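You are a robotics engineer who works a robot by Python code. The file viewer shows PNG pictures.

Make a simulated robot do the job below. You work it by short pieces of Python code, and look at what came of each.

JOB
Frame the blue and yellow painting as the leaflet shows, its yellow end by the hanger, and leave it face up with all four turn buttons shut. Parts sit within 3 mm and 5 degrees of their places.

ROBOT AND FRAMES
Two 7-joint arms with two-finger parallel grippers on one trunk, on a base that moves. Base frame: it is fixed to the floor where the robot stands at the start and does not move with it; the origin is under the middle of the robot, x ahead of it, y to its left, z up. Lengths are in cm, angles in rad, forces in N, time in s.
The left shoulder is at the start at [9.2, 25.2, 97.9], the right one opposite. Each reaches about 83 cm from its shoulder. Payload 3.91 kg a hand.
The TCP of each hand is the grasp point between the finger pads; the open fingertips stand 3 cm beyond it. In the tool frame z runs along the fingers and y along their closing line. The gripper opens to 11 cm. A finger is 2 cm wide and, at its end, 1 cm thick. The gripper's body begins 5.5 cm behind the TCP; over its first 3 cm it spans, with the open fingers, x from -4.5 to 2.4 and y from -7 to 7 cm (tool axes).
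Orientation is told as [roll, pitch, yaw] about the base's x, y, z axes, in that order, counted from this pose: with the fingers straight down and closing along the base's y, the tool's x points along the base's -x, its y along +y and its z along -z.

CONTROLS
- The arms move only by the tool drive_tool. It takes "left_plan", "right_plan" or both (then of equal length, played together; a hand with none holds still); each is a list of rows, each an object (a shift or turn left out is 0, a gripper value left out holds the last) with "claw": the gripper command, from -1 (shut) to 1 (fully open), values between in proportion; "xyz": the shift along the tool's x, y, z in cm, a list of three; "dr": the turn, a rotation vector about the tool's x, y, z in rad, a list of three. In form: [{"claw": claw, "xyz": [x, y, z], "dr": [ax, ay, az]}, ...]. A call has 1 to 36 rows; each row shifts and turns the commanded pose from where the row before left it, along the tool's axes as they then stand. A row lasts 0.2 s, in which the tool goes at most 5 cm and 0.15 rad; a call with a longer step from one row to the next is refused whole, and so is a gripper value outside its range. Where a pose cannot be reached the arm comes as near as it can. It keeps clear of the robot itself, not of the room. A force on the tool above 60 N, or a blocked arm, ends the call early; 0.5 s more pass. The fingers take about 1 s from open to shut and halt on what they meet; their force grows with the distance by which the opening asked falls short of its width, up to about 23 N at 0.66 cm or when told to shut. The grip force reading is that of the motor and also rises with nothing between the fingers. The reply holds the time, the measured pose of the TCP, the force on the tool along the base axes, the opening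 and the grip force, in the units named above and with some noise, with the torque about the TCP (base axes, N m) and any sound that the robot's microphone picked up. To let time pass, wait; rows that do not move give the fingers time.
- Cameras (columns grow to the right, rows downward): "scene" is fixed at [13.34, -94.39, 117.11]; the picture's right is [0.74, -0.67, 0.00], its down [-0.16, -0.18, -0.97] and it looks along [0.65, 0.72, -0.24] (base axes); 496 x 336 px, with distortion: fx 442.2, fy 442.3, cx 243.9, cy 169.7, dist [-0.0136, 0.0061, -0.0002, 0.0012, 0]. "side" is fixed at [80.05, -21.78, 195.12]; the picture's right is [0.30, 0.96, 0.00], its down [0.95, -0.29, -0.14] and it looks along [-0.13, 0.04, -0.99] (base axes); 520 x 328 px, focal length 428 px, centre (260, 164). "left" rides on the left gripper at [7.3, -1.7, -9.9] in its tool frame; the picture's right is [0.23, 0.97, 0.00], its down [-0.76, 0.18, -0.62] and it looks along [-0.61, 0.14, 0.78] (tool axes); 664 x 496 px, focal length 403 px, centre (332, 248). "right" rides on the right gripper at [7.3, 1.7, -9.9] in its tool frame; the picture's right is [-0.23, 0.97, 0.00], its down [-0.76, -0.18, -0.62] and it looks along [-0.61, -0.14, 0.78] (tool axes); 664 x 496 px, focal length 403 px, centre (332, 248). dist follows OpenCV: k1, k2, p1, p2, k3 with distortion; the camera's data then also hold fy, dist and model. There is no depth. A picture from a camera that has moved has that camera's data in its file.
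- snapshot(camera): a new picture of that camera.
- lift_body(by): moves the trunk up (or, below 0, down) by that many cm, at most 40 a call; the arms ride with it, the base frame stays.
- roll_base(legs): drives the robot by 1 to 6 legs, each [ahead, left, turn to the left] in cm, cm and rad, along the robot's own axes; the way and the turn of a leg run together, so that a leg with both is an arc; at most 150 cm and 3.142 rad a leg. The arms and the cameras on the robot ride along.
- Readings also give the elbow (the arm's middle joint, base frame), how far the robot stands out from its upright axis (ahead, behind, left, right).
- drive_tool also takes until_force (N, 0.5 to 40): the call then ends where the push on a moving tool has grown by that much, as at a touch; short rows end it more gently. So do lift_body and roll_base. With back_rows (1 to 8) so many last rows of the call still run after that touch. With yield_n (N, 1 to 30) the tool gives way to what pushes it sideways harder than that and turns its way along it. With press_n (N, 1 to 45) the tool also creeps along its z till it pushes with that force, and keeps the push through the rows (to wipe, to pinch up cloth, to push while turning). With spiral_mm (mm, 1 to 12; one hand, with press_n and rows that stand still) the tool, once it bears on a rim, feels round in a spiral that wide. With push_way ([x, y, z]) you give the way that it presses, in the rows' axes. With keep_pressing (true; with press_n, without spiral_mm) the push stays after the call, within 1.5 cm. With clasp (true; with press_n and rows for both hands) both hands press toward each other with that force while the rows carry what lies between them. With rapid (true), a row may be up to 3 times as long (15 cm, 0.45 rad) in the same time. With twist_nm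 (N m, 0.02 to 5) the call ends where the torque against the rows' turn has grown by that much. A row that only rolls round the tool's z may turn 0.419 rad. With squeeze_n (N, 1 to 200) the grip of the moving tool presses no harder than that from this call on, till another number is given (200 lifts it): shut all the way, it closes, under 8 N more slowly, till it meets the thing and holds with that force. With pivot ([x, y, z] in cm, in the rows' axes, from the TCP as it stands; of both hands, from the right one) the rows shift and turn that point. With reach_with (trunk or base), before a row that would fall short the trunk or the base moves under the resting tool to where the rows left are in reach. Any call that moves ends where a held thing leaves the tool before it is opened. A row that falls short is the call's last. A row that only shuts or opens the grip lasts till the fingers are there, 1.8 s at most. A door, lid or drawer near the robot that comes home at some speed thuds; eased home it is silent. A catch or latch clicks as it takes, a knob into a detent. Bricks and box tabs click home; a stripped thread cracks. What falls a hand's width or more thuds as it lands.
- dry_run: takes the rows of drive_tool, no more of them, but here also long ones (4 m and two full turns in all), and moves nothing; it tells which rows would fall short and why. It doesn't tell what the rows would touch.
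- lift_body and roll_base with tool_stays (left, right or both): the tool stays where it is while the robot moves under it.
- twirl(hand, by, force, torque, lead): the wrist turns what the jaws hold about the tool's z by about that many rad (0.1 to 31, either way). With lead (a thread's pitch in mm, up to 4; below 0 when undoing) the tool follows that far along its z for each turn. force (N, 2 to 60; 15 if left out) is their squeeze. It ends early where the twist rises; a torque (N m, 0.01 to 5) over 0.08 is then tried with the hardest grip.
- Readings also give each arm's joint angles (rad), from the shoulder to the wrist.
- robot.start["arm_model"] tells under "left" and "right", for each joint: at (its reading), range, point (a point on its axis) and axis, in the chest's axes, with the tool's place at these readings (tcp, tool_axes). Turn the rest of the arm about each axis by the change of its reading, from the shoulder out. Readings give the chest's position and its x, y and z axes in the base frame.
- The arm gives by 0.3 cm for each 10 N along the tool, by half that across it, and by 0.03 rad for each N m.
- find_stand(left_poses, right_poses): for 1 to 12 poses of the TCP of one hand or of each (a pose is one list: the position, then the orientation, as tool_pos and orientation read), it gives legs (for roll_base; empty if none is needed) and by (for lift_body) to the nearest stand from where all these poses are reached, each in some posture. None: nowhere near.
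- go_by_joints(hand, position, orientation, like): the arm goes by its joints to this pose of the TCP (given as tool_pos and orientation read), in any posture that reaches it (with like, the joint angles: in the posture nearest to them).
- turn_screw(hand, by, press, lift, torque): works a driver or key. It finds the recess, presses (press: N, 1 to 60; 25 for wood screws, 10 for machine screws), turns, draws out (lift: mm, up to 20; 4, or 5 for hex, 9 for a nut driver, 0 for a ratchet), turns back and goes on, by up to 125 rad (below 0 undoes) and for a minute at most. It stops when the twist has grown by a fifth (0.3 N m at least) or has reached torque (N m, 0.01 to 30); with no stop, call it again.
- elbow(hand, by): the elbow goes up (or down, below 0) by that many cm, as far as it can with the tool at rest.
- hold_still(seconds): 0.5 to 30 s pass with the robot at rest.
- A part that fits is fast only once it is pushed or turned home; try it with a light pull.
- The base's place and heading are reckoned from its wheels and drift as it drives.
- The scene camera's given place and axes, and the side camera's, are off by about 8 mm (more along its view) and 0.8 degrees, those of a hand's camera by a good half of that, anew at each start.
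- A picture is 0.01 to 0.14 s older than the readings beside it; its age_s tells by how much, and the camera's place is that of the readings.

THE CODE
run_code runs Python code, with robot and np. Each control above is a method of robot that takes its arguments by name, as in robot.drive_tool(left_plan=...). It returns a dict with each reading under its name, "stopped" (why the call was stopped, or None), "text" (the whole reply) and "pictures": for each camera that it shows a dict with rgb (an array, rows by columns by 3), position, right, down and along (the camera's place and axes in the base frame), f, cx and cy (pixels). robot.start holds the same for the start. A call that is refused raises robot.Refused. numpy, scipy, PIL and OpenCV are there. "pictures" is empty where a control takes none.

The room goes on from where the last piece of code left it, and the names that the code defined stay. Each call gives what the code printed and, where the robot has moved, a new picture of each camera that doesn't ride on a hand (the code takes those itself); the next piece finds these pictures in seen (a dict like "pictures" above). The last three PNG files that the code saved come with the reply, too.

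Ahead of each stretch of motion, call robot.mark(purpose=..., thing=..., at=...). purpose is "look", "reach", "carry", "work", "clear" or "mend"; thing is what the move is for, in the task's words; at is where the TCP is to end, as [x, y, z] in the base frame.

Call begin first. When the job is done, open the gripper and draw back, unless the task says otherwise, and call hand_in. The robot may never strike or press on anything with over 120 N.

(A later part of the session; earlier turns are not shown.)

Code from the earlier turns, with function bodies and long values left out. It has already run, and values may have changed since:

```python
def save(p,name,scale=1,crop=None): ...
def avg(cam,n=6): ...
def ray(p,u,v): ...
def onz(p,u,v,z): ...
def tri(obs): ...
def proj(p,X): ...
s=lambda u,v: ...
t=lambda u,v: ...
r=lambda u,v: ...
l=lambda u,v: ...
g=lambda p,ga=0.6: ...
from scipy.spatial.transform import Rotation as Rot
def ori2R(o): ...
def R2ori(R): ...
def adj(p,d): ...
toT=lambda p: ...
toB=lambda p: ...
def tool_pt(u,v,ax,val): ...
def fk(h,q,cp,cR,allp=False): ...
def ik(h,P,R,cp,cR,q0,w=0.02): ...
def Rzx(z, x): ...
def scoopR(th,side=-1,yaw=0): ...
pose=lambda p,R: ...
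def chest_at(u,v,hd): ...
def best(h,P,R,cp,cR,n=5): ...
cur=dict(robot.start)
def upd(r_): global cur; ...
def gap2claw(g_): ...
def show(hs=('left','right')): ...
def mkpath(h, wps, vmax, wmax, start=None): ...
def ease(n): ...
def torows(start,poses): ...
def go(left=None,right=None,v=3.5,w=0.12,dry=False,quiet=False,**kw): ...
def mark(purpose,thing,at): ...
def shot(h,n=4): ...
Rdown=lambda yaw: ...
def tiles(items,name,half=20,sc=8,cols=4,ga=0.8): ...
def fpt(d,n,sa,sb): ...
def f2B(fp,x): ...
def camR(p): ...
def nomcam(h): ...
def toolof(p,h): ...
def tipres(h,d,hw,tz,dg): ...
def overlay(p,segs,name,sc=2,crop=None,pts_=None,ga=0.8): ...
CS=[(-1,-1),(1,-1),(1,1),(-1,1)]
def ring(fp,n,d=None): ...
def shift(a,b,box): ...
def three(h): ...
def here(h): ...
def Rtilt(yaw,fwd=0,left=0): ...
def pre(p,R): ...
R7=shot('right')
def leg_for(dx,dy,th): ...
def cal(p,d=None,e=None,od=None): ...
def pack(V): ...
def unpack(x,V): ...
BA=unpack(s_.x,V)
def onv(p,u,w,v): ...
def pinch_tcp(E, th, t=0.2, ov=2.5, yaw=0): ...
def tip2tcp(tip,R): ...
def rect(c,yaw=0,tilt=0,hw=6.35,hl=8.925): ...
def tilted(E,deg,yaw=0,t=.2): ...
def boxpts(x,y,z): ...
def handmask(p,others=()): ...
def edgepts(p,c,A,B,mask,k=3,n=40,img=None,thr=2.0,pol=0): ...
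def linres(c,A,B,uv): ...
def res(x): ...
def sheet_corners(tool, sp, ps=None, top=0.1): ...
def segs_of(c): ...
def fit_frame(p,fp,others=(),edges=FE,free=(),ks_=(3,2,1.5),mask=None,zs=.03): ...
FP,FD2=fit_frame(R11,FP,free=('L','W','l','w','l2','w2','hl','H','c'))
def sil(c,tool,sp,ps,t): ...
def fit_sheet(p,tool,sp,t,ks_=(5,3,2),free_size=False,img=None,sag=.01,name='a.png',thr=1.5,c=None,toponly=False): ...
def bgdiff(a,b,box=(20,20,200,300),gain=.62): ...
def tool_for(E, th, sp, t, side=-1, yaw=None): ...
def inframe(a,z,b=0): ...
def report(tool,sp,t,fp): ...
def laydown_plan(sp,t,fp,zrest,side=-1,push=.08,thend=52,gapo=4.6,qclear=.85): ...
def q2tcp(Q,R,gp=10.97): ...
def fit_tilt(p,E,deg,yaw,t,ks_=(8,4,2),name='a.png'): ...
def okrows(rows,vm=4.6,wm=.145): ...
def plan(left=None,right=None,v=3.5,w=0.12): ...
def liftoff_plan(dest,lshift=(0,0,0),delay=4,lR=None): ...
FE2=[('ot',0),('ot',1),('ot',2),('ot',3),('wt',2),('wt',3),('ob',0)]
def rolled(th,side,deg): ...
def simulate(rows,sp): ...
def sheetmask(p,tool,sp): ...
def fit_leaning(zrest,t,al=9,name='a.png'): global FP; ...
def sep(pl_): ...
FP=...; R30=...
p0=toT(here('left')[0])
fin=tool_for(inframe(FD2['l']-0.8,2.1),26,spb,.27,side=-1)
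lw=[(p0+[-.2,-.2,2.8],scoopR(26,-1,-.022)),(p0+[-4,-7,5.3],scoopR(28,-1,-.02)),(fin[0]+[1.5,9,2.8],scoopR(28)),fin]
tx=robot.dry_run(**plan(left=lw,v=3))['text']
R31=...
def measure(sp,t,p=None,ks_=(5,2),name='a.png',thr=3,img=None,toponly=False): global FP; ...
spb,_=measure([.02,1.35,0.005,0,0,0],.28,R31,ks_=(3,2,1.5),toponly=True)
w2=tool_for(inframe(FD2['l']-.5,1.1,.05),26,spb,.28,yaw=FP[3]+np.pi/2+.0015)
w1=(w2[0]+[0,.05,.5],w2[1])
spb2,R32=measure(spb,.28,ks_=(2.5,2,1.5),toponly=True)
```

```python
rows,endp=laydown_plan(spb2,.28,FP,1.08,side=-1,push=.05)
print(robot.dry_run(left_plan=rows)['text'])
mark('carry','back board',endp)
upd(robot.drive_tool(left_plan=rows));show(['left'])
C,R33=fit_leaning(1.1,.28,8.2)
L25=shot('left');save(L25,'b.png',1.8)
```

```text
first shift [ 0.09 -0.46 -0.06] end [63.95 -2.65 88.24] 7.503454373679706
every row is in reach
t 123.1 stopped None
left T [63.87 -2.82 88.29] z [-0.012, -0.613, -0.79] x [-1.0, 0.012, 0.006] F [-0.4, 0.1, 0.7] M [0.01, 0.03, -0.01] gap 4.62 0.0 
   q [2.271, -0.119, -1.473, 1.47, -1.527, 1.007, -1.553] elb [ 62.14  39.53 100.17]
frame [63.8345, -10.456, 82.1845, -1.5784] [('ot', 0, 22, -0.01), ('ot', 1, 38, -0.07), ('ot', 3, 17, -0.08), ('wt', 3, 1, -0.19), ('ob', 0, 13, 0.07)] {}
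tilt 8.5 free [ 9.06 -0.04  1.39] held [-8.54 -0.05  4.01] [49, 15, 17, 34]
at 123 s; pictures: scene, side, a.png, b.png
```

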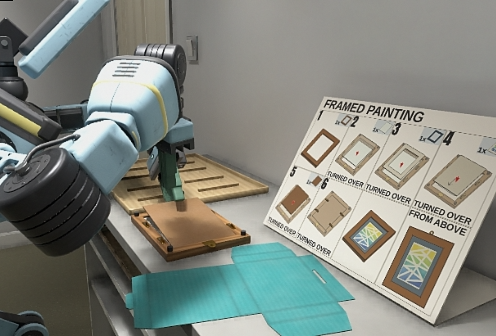

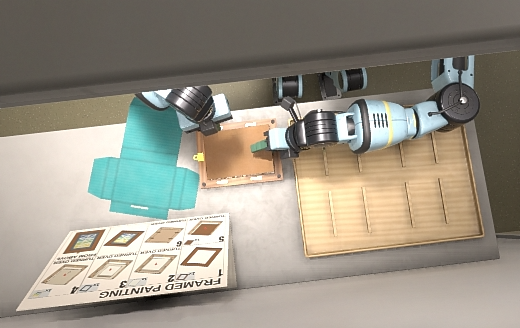

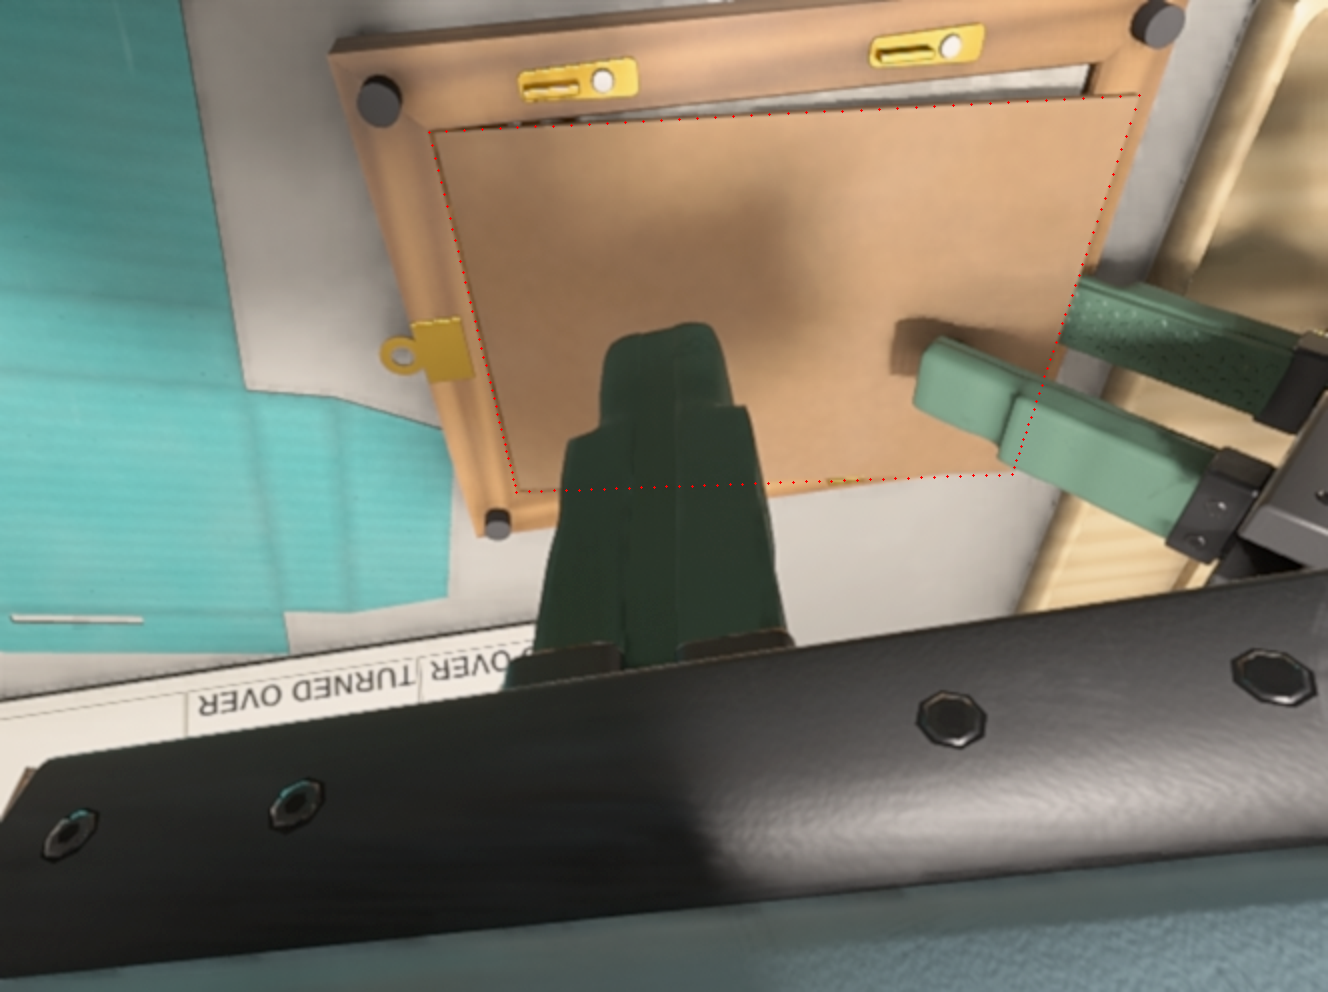

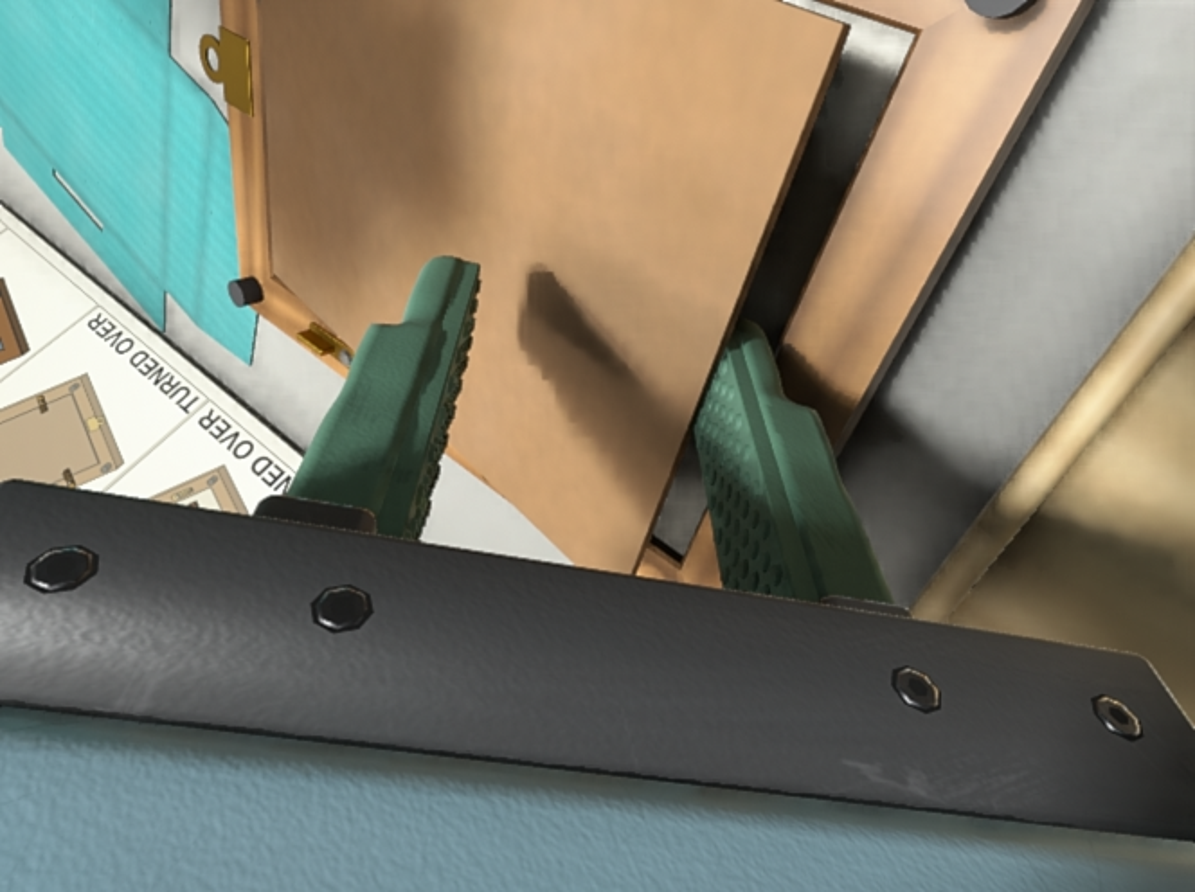

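```python
p0=toT(here('left')[0]);e_=p0+[0.05,2.1,-.15]
mark('clear','back board',e_)
go(left=[(e_,None)],v=.27)
R34=shot('right',10);L26=shot('left',8)
save(R34,'a.png',2.8,(150,0,620,290));save(L26,'b.png',2)
S2=avg('scene',10);save(S2,'c.png',8,(120,195,270,270))
```

```text
t 125.3 stopped None
left T [64.09 -0.55 88.1 ] z [-0.011, -0.614, -0.789] x [-1.0, 0.012, 0.005] F [0.5, 0.1, 1.2] M [0.01, -0.01, -0.06] gap 4.61 0.1 
   q [2.264, -0.051, -1.473, 1.545, -1.534, 1.007, -1.545] elb [62.33 41.92 99.95]
["left joints allow a turn about the tool's z of: [1.396, -4.538]"]
at 125 s; pictures: scene, side, a.png, b.png, c.png
```

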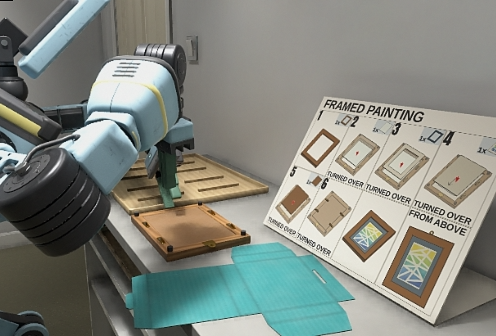

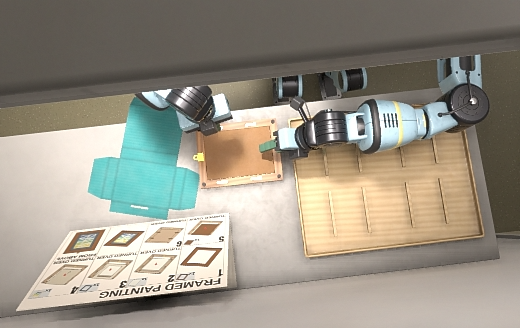

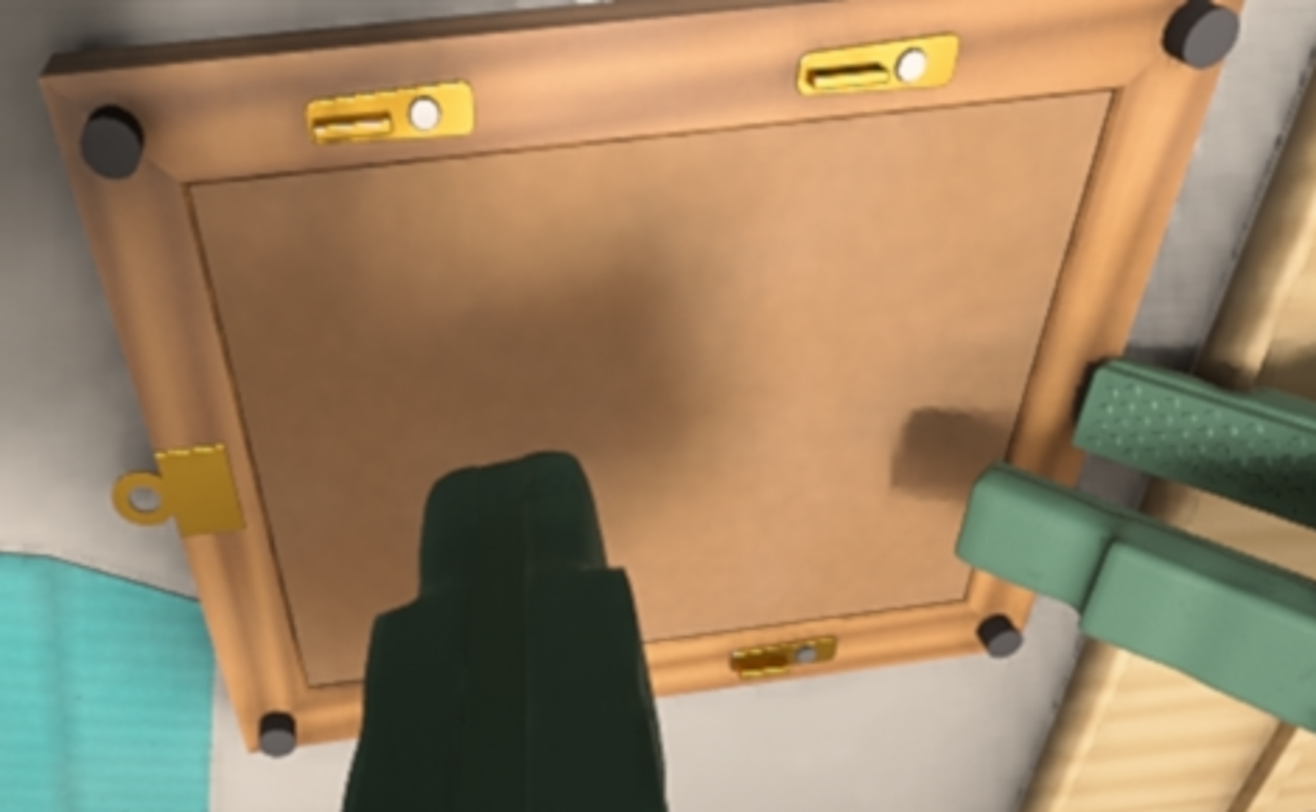

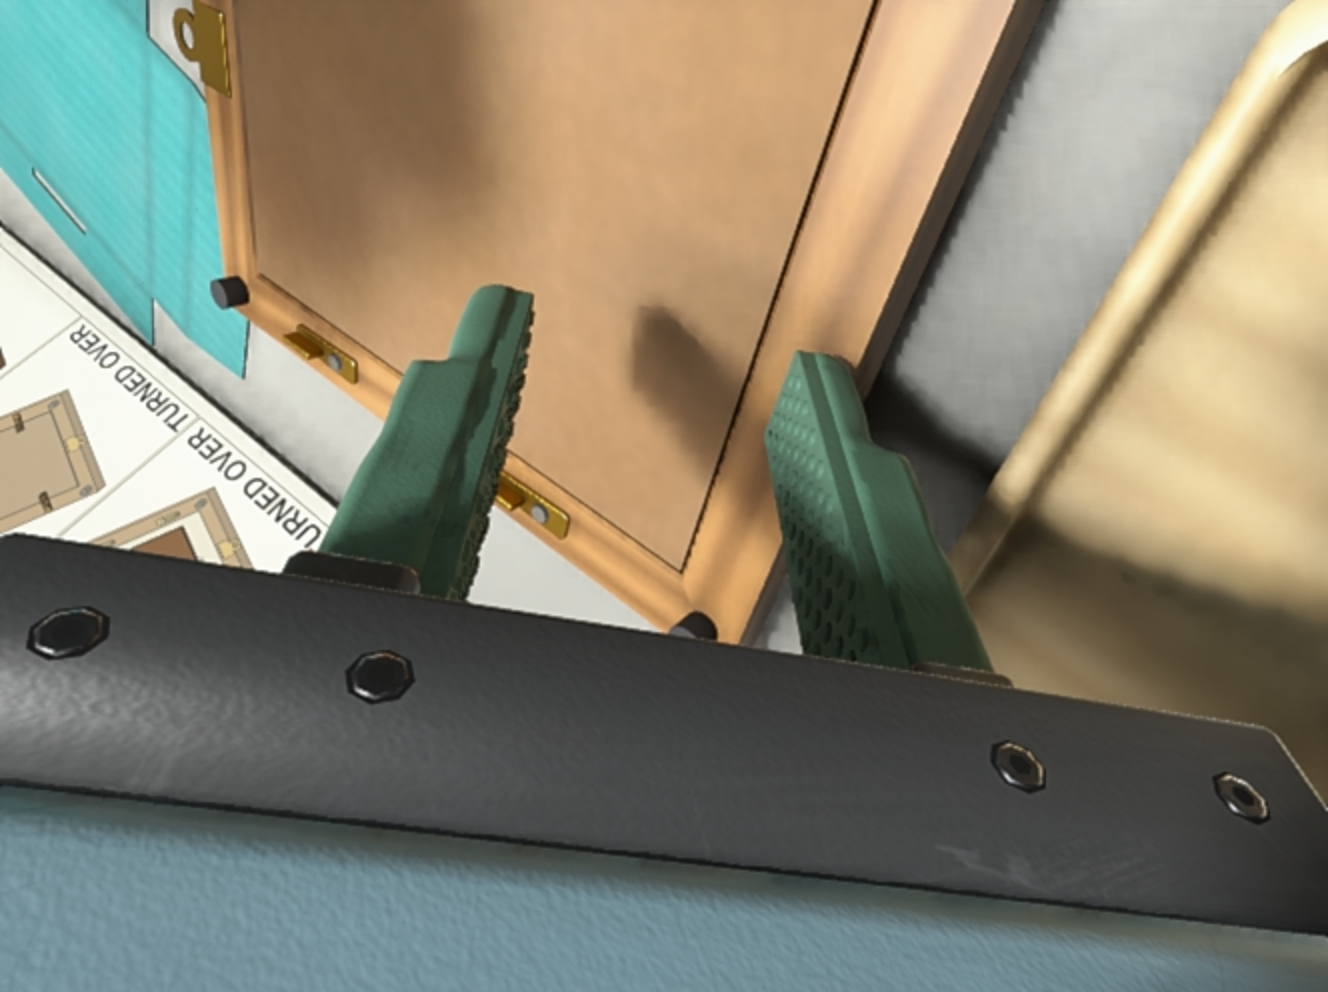

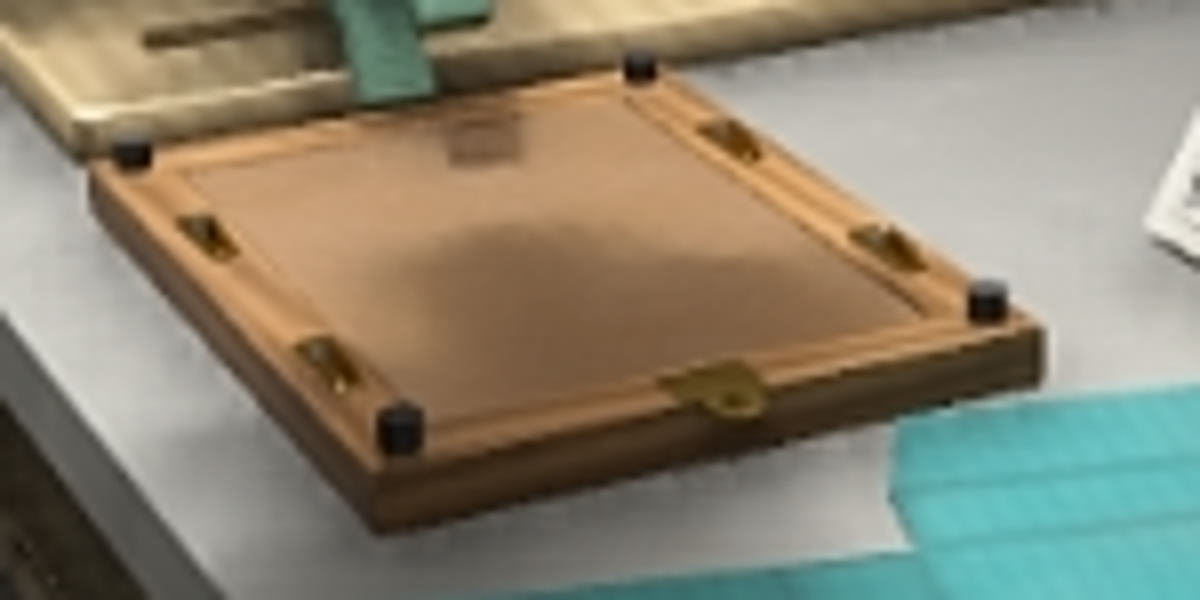

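```python
FE3=[('ot',0),('ot',1),('ot',2),('ot',3),('ob',0)]
FP[2]=82.19;FP,_=fit_frame(R34,FP,[(here('left'),4.6)],edges=FE3,zs=.003)
c=cal(R34);zb=FP[2]+FD2['H']
for uv in[(150+425/2.8,115/2.8),(150+911/2.8,65/2.8),(150+806/2.8,656/2.8)]:
    X=toT(onz(c,*uv,zb+.25));print(X,(X-FP[:3])@Rot.from_euler('z',FP[3]).as_matrix())
print(FD2['ba'],FD2['bb'])
print('table edge',[toT(onz(cal(R7,None,None,BA['od']),u/1.5,v/1.5,82.19)) for u,v in[(5,335),(400,338),(990,342)]])
def piv(sa,sb): return inframe(sa*FD2['ba'],FD2['H'],sb*FD2['bb'])
def onarc(pv,hd,z,r=1.35): return np.array([pv[0]+r*np.cos(np.radians(hd)),pv[1]+r*np.sin(np.radians(hd)),z])
pv=piv(1,-1);print(pv)
pl0=toT(here('left')[0])
lw=[(pl0+[0,4,2.8],None),([64,19,95],None)]
rw=[(onarc(pv,-90,92),Rdown(-75),1.5),(onarc(pv,-90,88.0),Rdown(-90),1.5)]
print(sep(plan(lw,rw,v=2.5,w=.13)));go(lw,rw,v=2.5,w=.13,dry=True)
```

```text
frame [63.8532, -10.4191, 82.19, -1.5788] [('ot', 0, 22, 0.0), ('ot', 1, 38, -0.02), ('ot', 2, 16, 0.04), ('ot', 3, 16, 0.16), ('ob', 0, 13, 0.06)] {}
[ 56.56 -14.9   83.86] [ 4.54 -7.26  1.67]
[56.61 -5.9  83.86] [-4.46 -7.28  1.67]
[71.22 -6.01 83.86] [-4.47  7.34  1.67]
4.501746457421426 7.333870235534713
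table edge [array([51.45, -7.46, 82.19]), array([51.55,  9.27, 82.19]), array([51.71, 43.37, 82.19])]
[ 56.48 -14.86  83.61]
[ 8.83  9.24 10.26 11.21 12.29 13.23 14.46 15.97 17.33 18.51 19.46 20.13 20.61 21.12 21.69 22.08]
every row is in reach
at 125 s; pictures: scene, side
```

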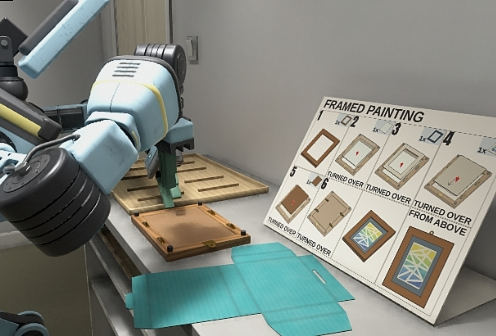

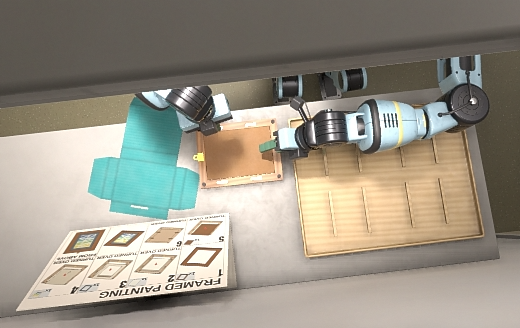

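```python
FD2['bb']=7.31;FD2['ba']=4.49
mark('reach','turn button',onarc(pv,-90,86.8))
go(lw,rw,v=2.5,w=.13)
def button_view(sa,sb,name='a.png',hd=-90):
    p=shot('right',6);c=cal(p);pv=piv(sa,sb)
    overlay(c,[(toB(onarc(pv,hd,pv[2]+.63,.63)),toB(onarc(pv,hd,pv[2]+.63,2.03)))]+ring(FP,'ot',FD2),name,2,pts_=[toB(piv(*s_)+[0,0,.25]) for s_ in CS]);return p
R35=button_view(1,-1)
```

```text
t 129.0 stopped None
left T [63.88 18.96 95.01] z [-0.011, -0.614, -0.789] x [-1.0, 0.011, 0.005] F [0.2, 0.9, 0.1] M [-0.01, -0.04, -0.01] gap 4.61 0.0 
   q [2.307, 0.506, -1.3, 1.984, -1.318, 1.164, -1.634] elb [ 59.91  59.99 102.05]
right T [ 56.67 -16.09  87.76] z [-0.004, -0.001, -1.0] x [-0.002, 1.0, -0.001] F [-0.5, -1.1, 0.2] M [-0.03, 0.0, 0.01] gap 1.6 0.0 
   q [2.276, 1.473, -1.318, 2.311, -1.347, 1.801, -0.712] elb [ 34.85 -36.76  99.36]
["left joints allow a turn about the tool's z of: [1.396, -5.061]", "right joints allow a turn about the tool's z of: [3.665, -2.269]"]
at 129 s; pictures: scene, side, a.png
```

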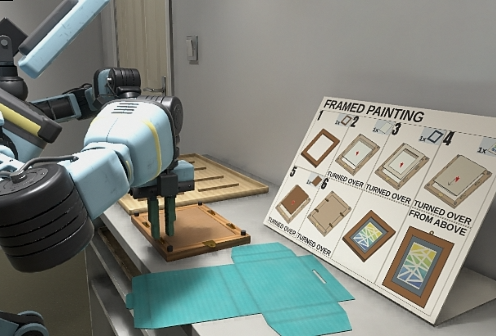

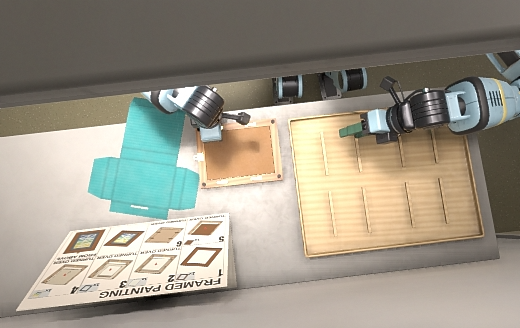

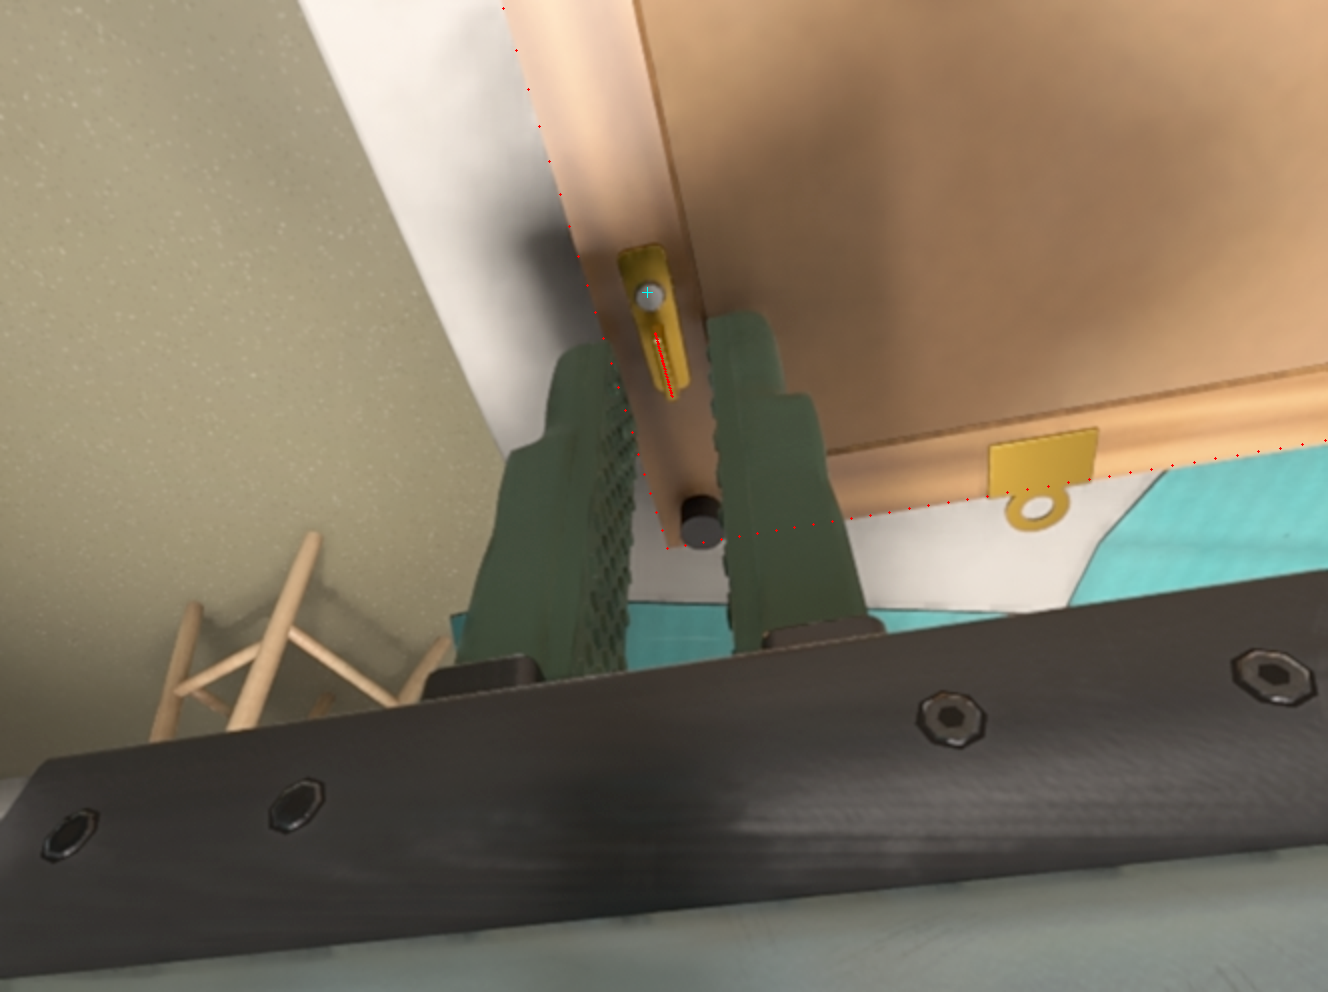

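```python
OFF=0.55*(onarc(pv,-90,88.0)-toT(here('right')[0]))
def gor(wps,k=.3,**kw):
    global OFF
    r_=go(right=[(np.array(w_[0])-OFF,)+tuple(w_[1:]) for w_ in wps],**kw)
    if r_ is not None: OFF=(1-k)*(np.array(wps[-1][0])-toT(here('right')[0])) if r_['stopped'] is None else np.zeros(3)
    return r_
print('table edge',toT(onz(cal(R35),150,1,82.19)),toT(onz(cal(R35),252,229,82.19)))
pv=toT(onz(cal(R35),325,148.3,zb+.25));print(pv)
ZB=86.8
gor([(onarc(pv,-90.4,ZB),Rdown(-90.4))],v=.4,until_force=3)
upd(robot.drive_tool(right_plan=[{'claw':-1}],squeeze_n=12));show(['right'])
R36=button_view(1,-1)
```

```text
table edge [51.96 -9.36 82.19] [ 51.97 -18.9   82.19]
[ 56.53 -14.94  83.86]
t 130.3 stopped None
right T [ 56.57 -16.17  86.77] z [-0.005, -0.001, -1.0] x [0.005, 1.0, -0.001] F [0.9, -0.1, -0.6] M [0.0, 0.0, -0.02] gap 1.6 0.1 
   q [2.253, 1.484, -1.33, 2.321, -1.372, 1.777, -0.712] elb [ 34.66 -36.74  98.92]
["right joints allow a turn about the tool's z of: [3.665, -2.269]"]
t 131.2 stopped None
right T [ 56.55 -16.17  86.78] z [-0.0, 0.003, -1.0] x [0.005, 1.0, 0.003] F [-0.5, -0.5, 2.8] M [0.08, 0.0, 0.01] gap 0.2 23.3 
   q [2.251, 1.489, -1.328, 2.323, -1.37, 1.772, -0.716] elb [ 34.57 -36.93  99.39]
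at 131 s; pictures: scene, side, a.png
```

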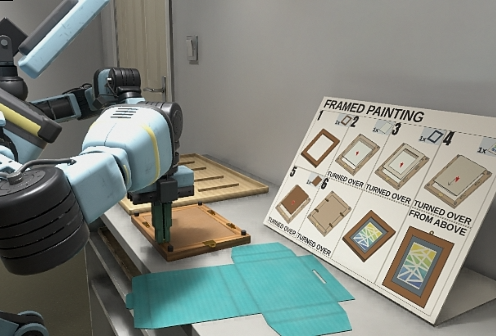

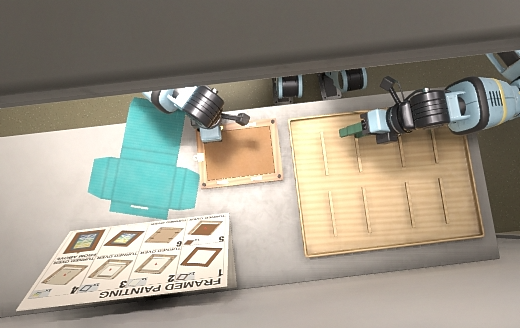

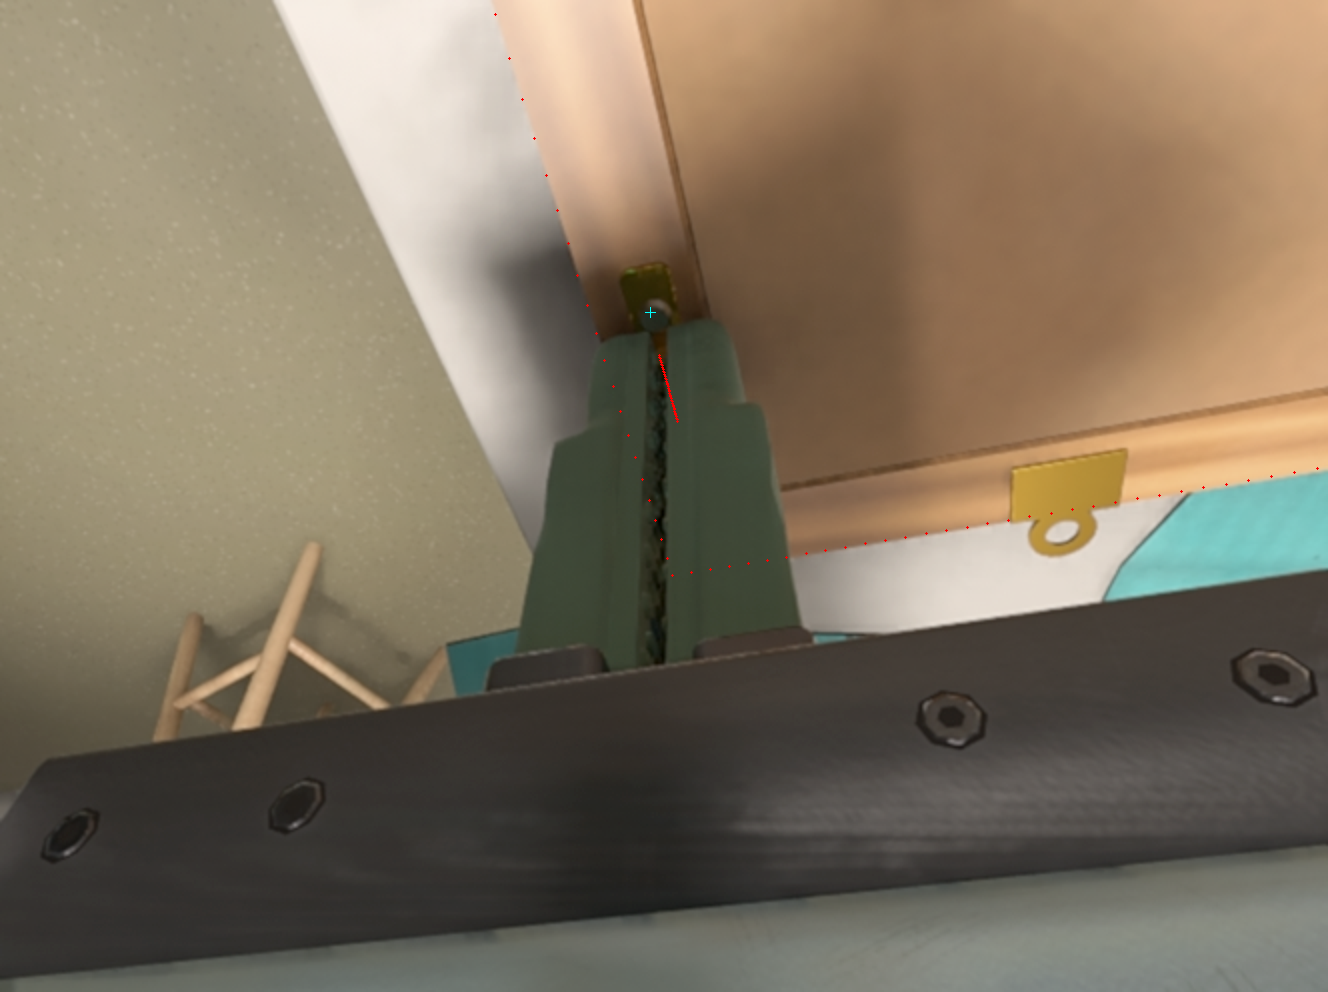

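```python
def turn_button(pv,deg):
    P,R=here('right');loc=R.T@(toB(pv)-P);loc[1]=0;loc[2]=0
    d=np.diff(np.r_[0,ease(13)])*np.radians(-deg)
    endp=toT(P+R@loc-Rot.from_euler('z',np.radians(deg)).apply(R@loc))
    mark('work','turn button',endp)
    r_=upd(robot.drive_tool(right_plan=[{'dr':[0,0,float(a)]} for a in d],pivot=loc.tolist(),twist_nm=.45));print('pivot',loc);show(['right']);return r_
turn_button(pv,90)
upd(robot.drive_tool(right_plan=[{'claw':gap2claw(1.6)}]));show(['right'])
R37=button_view(1,-1,hd=0)
```

```text
pivot [1.22 0.   0.  ]
t 134.5 stopped None
right T [ 57.67 -14.94  86.75] z [-0.0, -0.001, -1.0] x [-1.0, 0.012, 0.0] F [1.2, -0.3, -0.2] M [0.03, -0.03, 0.01] gap 0.21 11.7 
   q [2.269, 1.428, -1.351, 2.304, -1.377, 1.77, -2.239] elb [ 36.66 -36.51  99.37]
t 135.1 stopped None
right T [ 57.68 -14.95  86.76] z [-0.0, -0.001, -1.0] x [-1.0, 0.012, 0.0] F [-0.4, -0.1, 0.1] M [-0.01, 0.01, -0.03] gap 1.59 0.1 
   q [2.269, 1.428, -1.351, 2.302, -1.377, 1.77, -2.239] elb [ 36.66 -36.51  99.37]
at 135 s; pictures: scene, side, a.png
```

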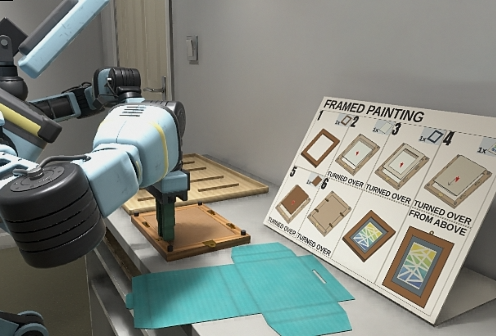

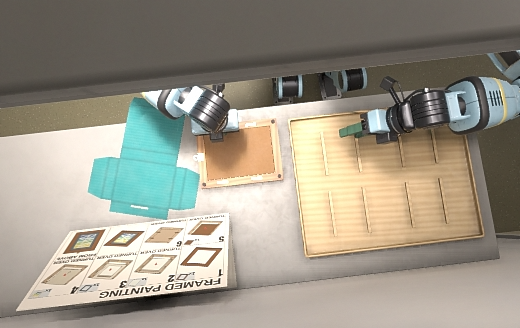

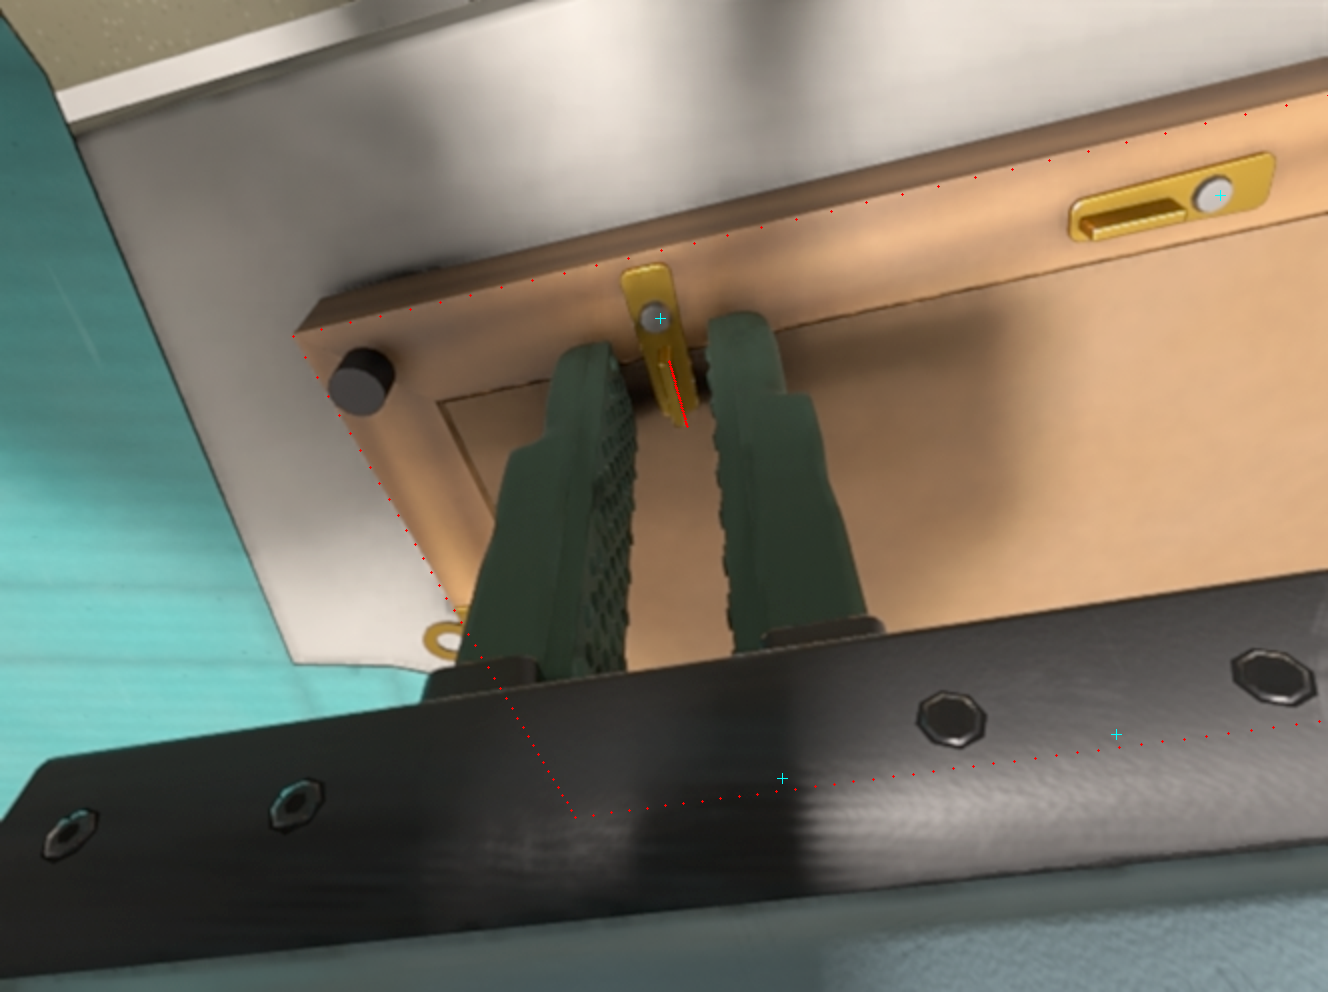

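```python
def to_button(pv,yaw0=-90.4,via=None):
    p0=toT(here('right')[0])+OFF
    mark('reach','turn button',onarc(pv,yaw0,ZB))
    wps=[(p0+[0,0,1.7],here('right')[1])]+(via or [])+[(onarc(pv,yaw0,ZB+1.7),Rdown(yaw0)),(onarc(pv,yaw0,ZB),Rdown(yaw0))]
    return gor(wps,v=1.2,w=.135)
ZB=86.86
pv=toT(onz(cal(R37),607,97,zb+.25));print(pv)
to_button(pv)
R38=button_view(-1,-1)
```

```text
[56.53 -5.97 83.86]
t 139.0 stopped None
right T [56.67 -7.17 86.94] z [-0.002, -0.002, -1.0] x [0.001, 1.0, -0.002] F [1.1, 0.5, -0.2] M [0.0, 0.01, -0.05] gap 1.59 0.1 
   q [2.325, 1.225, -1.381, 2.402, -1.325, 1.742, -0.374] elb [ 42.91 -34.07  99.61]
["right joints allow a turn about the tool's z of: [3.316, -2.618]"]
at 139 s; pictures: scene, side, a.png
```

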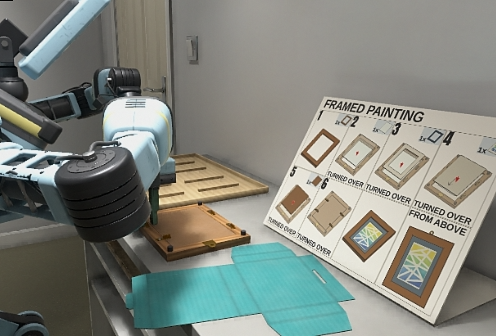

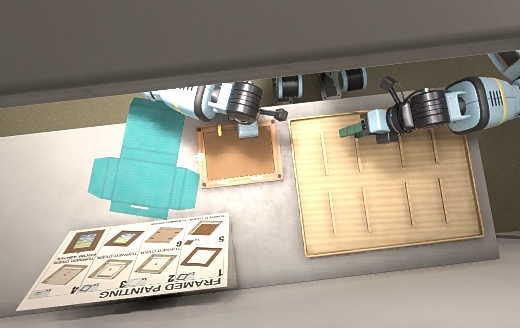

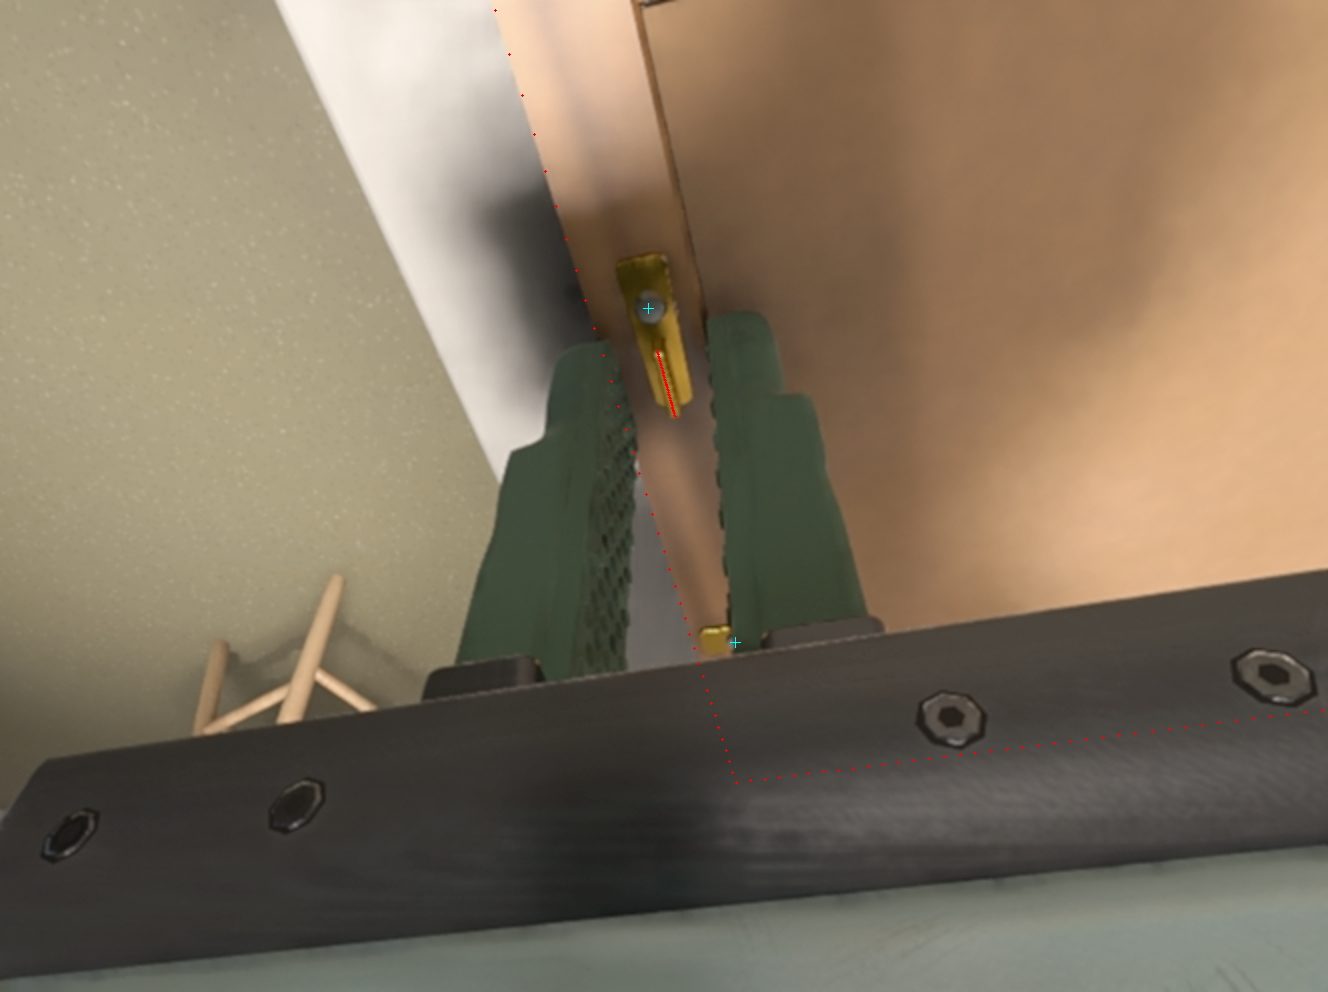

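```python
def do_button(pv,deg):
    upd(robot.drive_tool(right_plan=[{'claw':-1}],squeeze_n=12));print('gap',cur['right_finger_gap'],cur['right_contact_force'])
    if not .1<cur['right_finger_gap']<1.1: return False
    r_=turn_button(pv,deg)
    upd(robot.drive_tool(right_plan=[{'claw':gap2claw(1.6)}]));return r_['stopped'] is None
ok=do_button(piv(-1,-1),90)
R39=button_view(-1,-1,'a.png',hd=0)
if ok:
    to_button(piv(-1,1));R40=button_view(-1,1,'b.png')
```

```text
gap 0.23 [0.1, -0.2, 0.5]
pivot [1.3 0.  0. ]
t 142.7 stopped None
right T [57.97 -5.98 86.85] z [-0.0, 0.002, -1.0] x [-1.0, 0.002, 0.0] F [1.3, 0.6, -0.5] M [0.06, 0.09, -0.07] gap 0.21 11.7 
   q [2.258, 1.161, -1.319, 2.363, -1.346, 1.759, -1.918] elb [ 44.8  -32.94  99.39]
t 147.2 stopped None
right T [71.24 -7.19 86.91] z [0.001, -0.002, -1.0] x [0.006, 1.0, -0.002] F [-0.1, 0.0, 0.7] M [-0.01, -0.03, 0.02] gap 1.62 0.1 
   q [2.313, 0.958, -1.457, 1.871, -1.459, 1.74, -0.644] elb [ 50.5  -29.42 100.52]
["right joints allow a turn about the tool's z of: [3.665, -2.269]"]
at 147 s; pictures: scene, side, a.png, b.png
```

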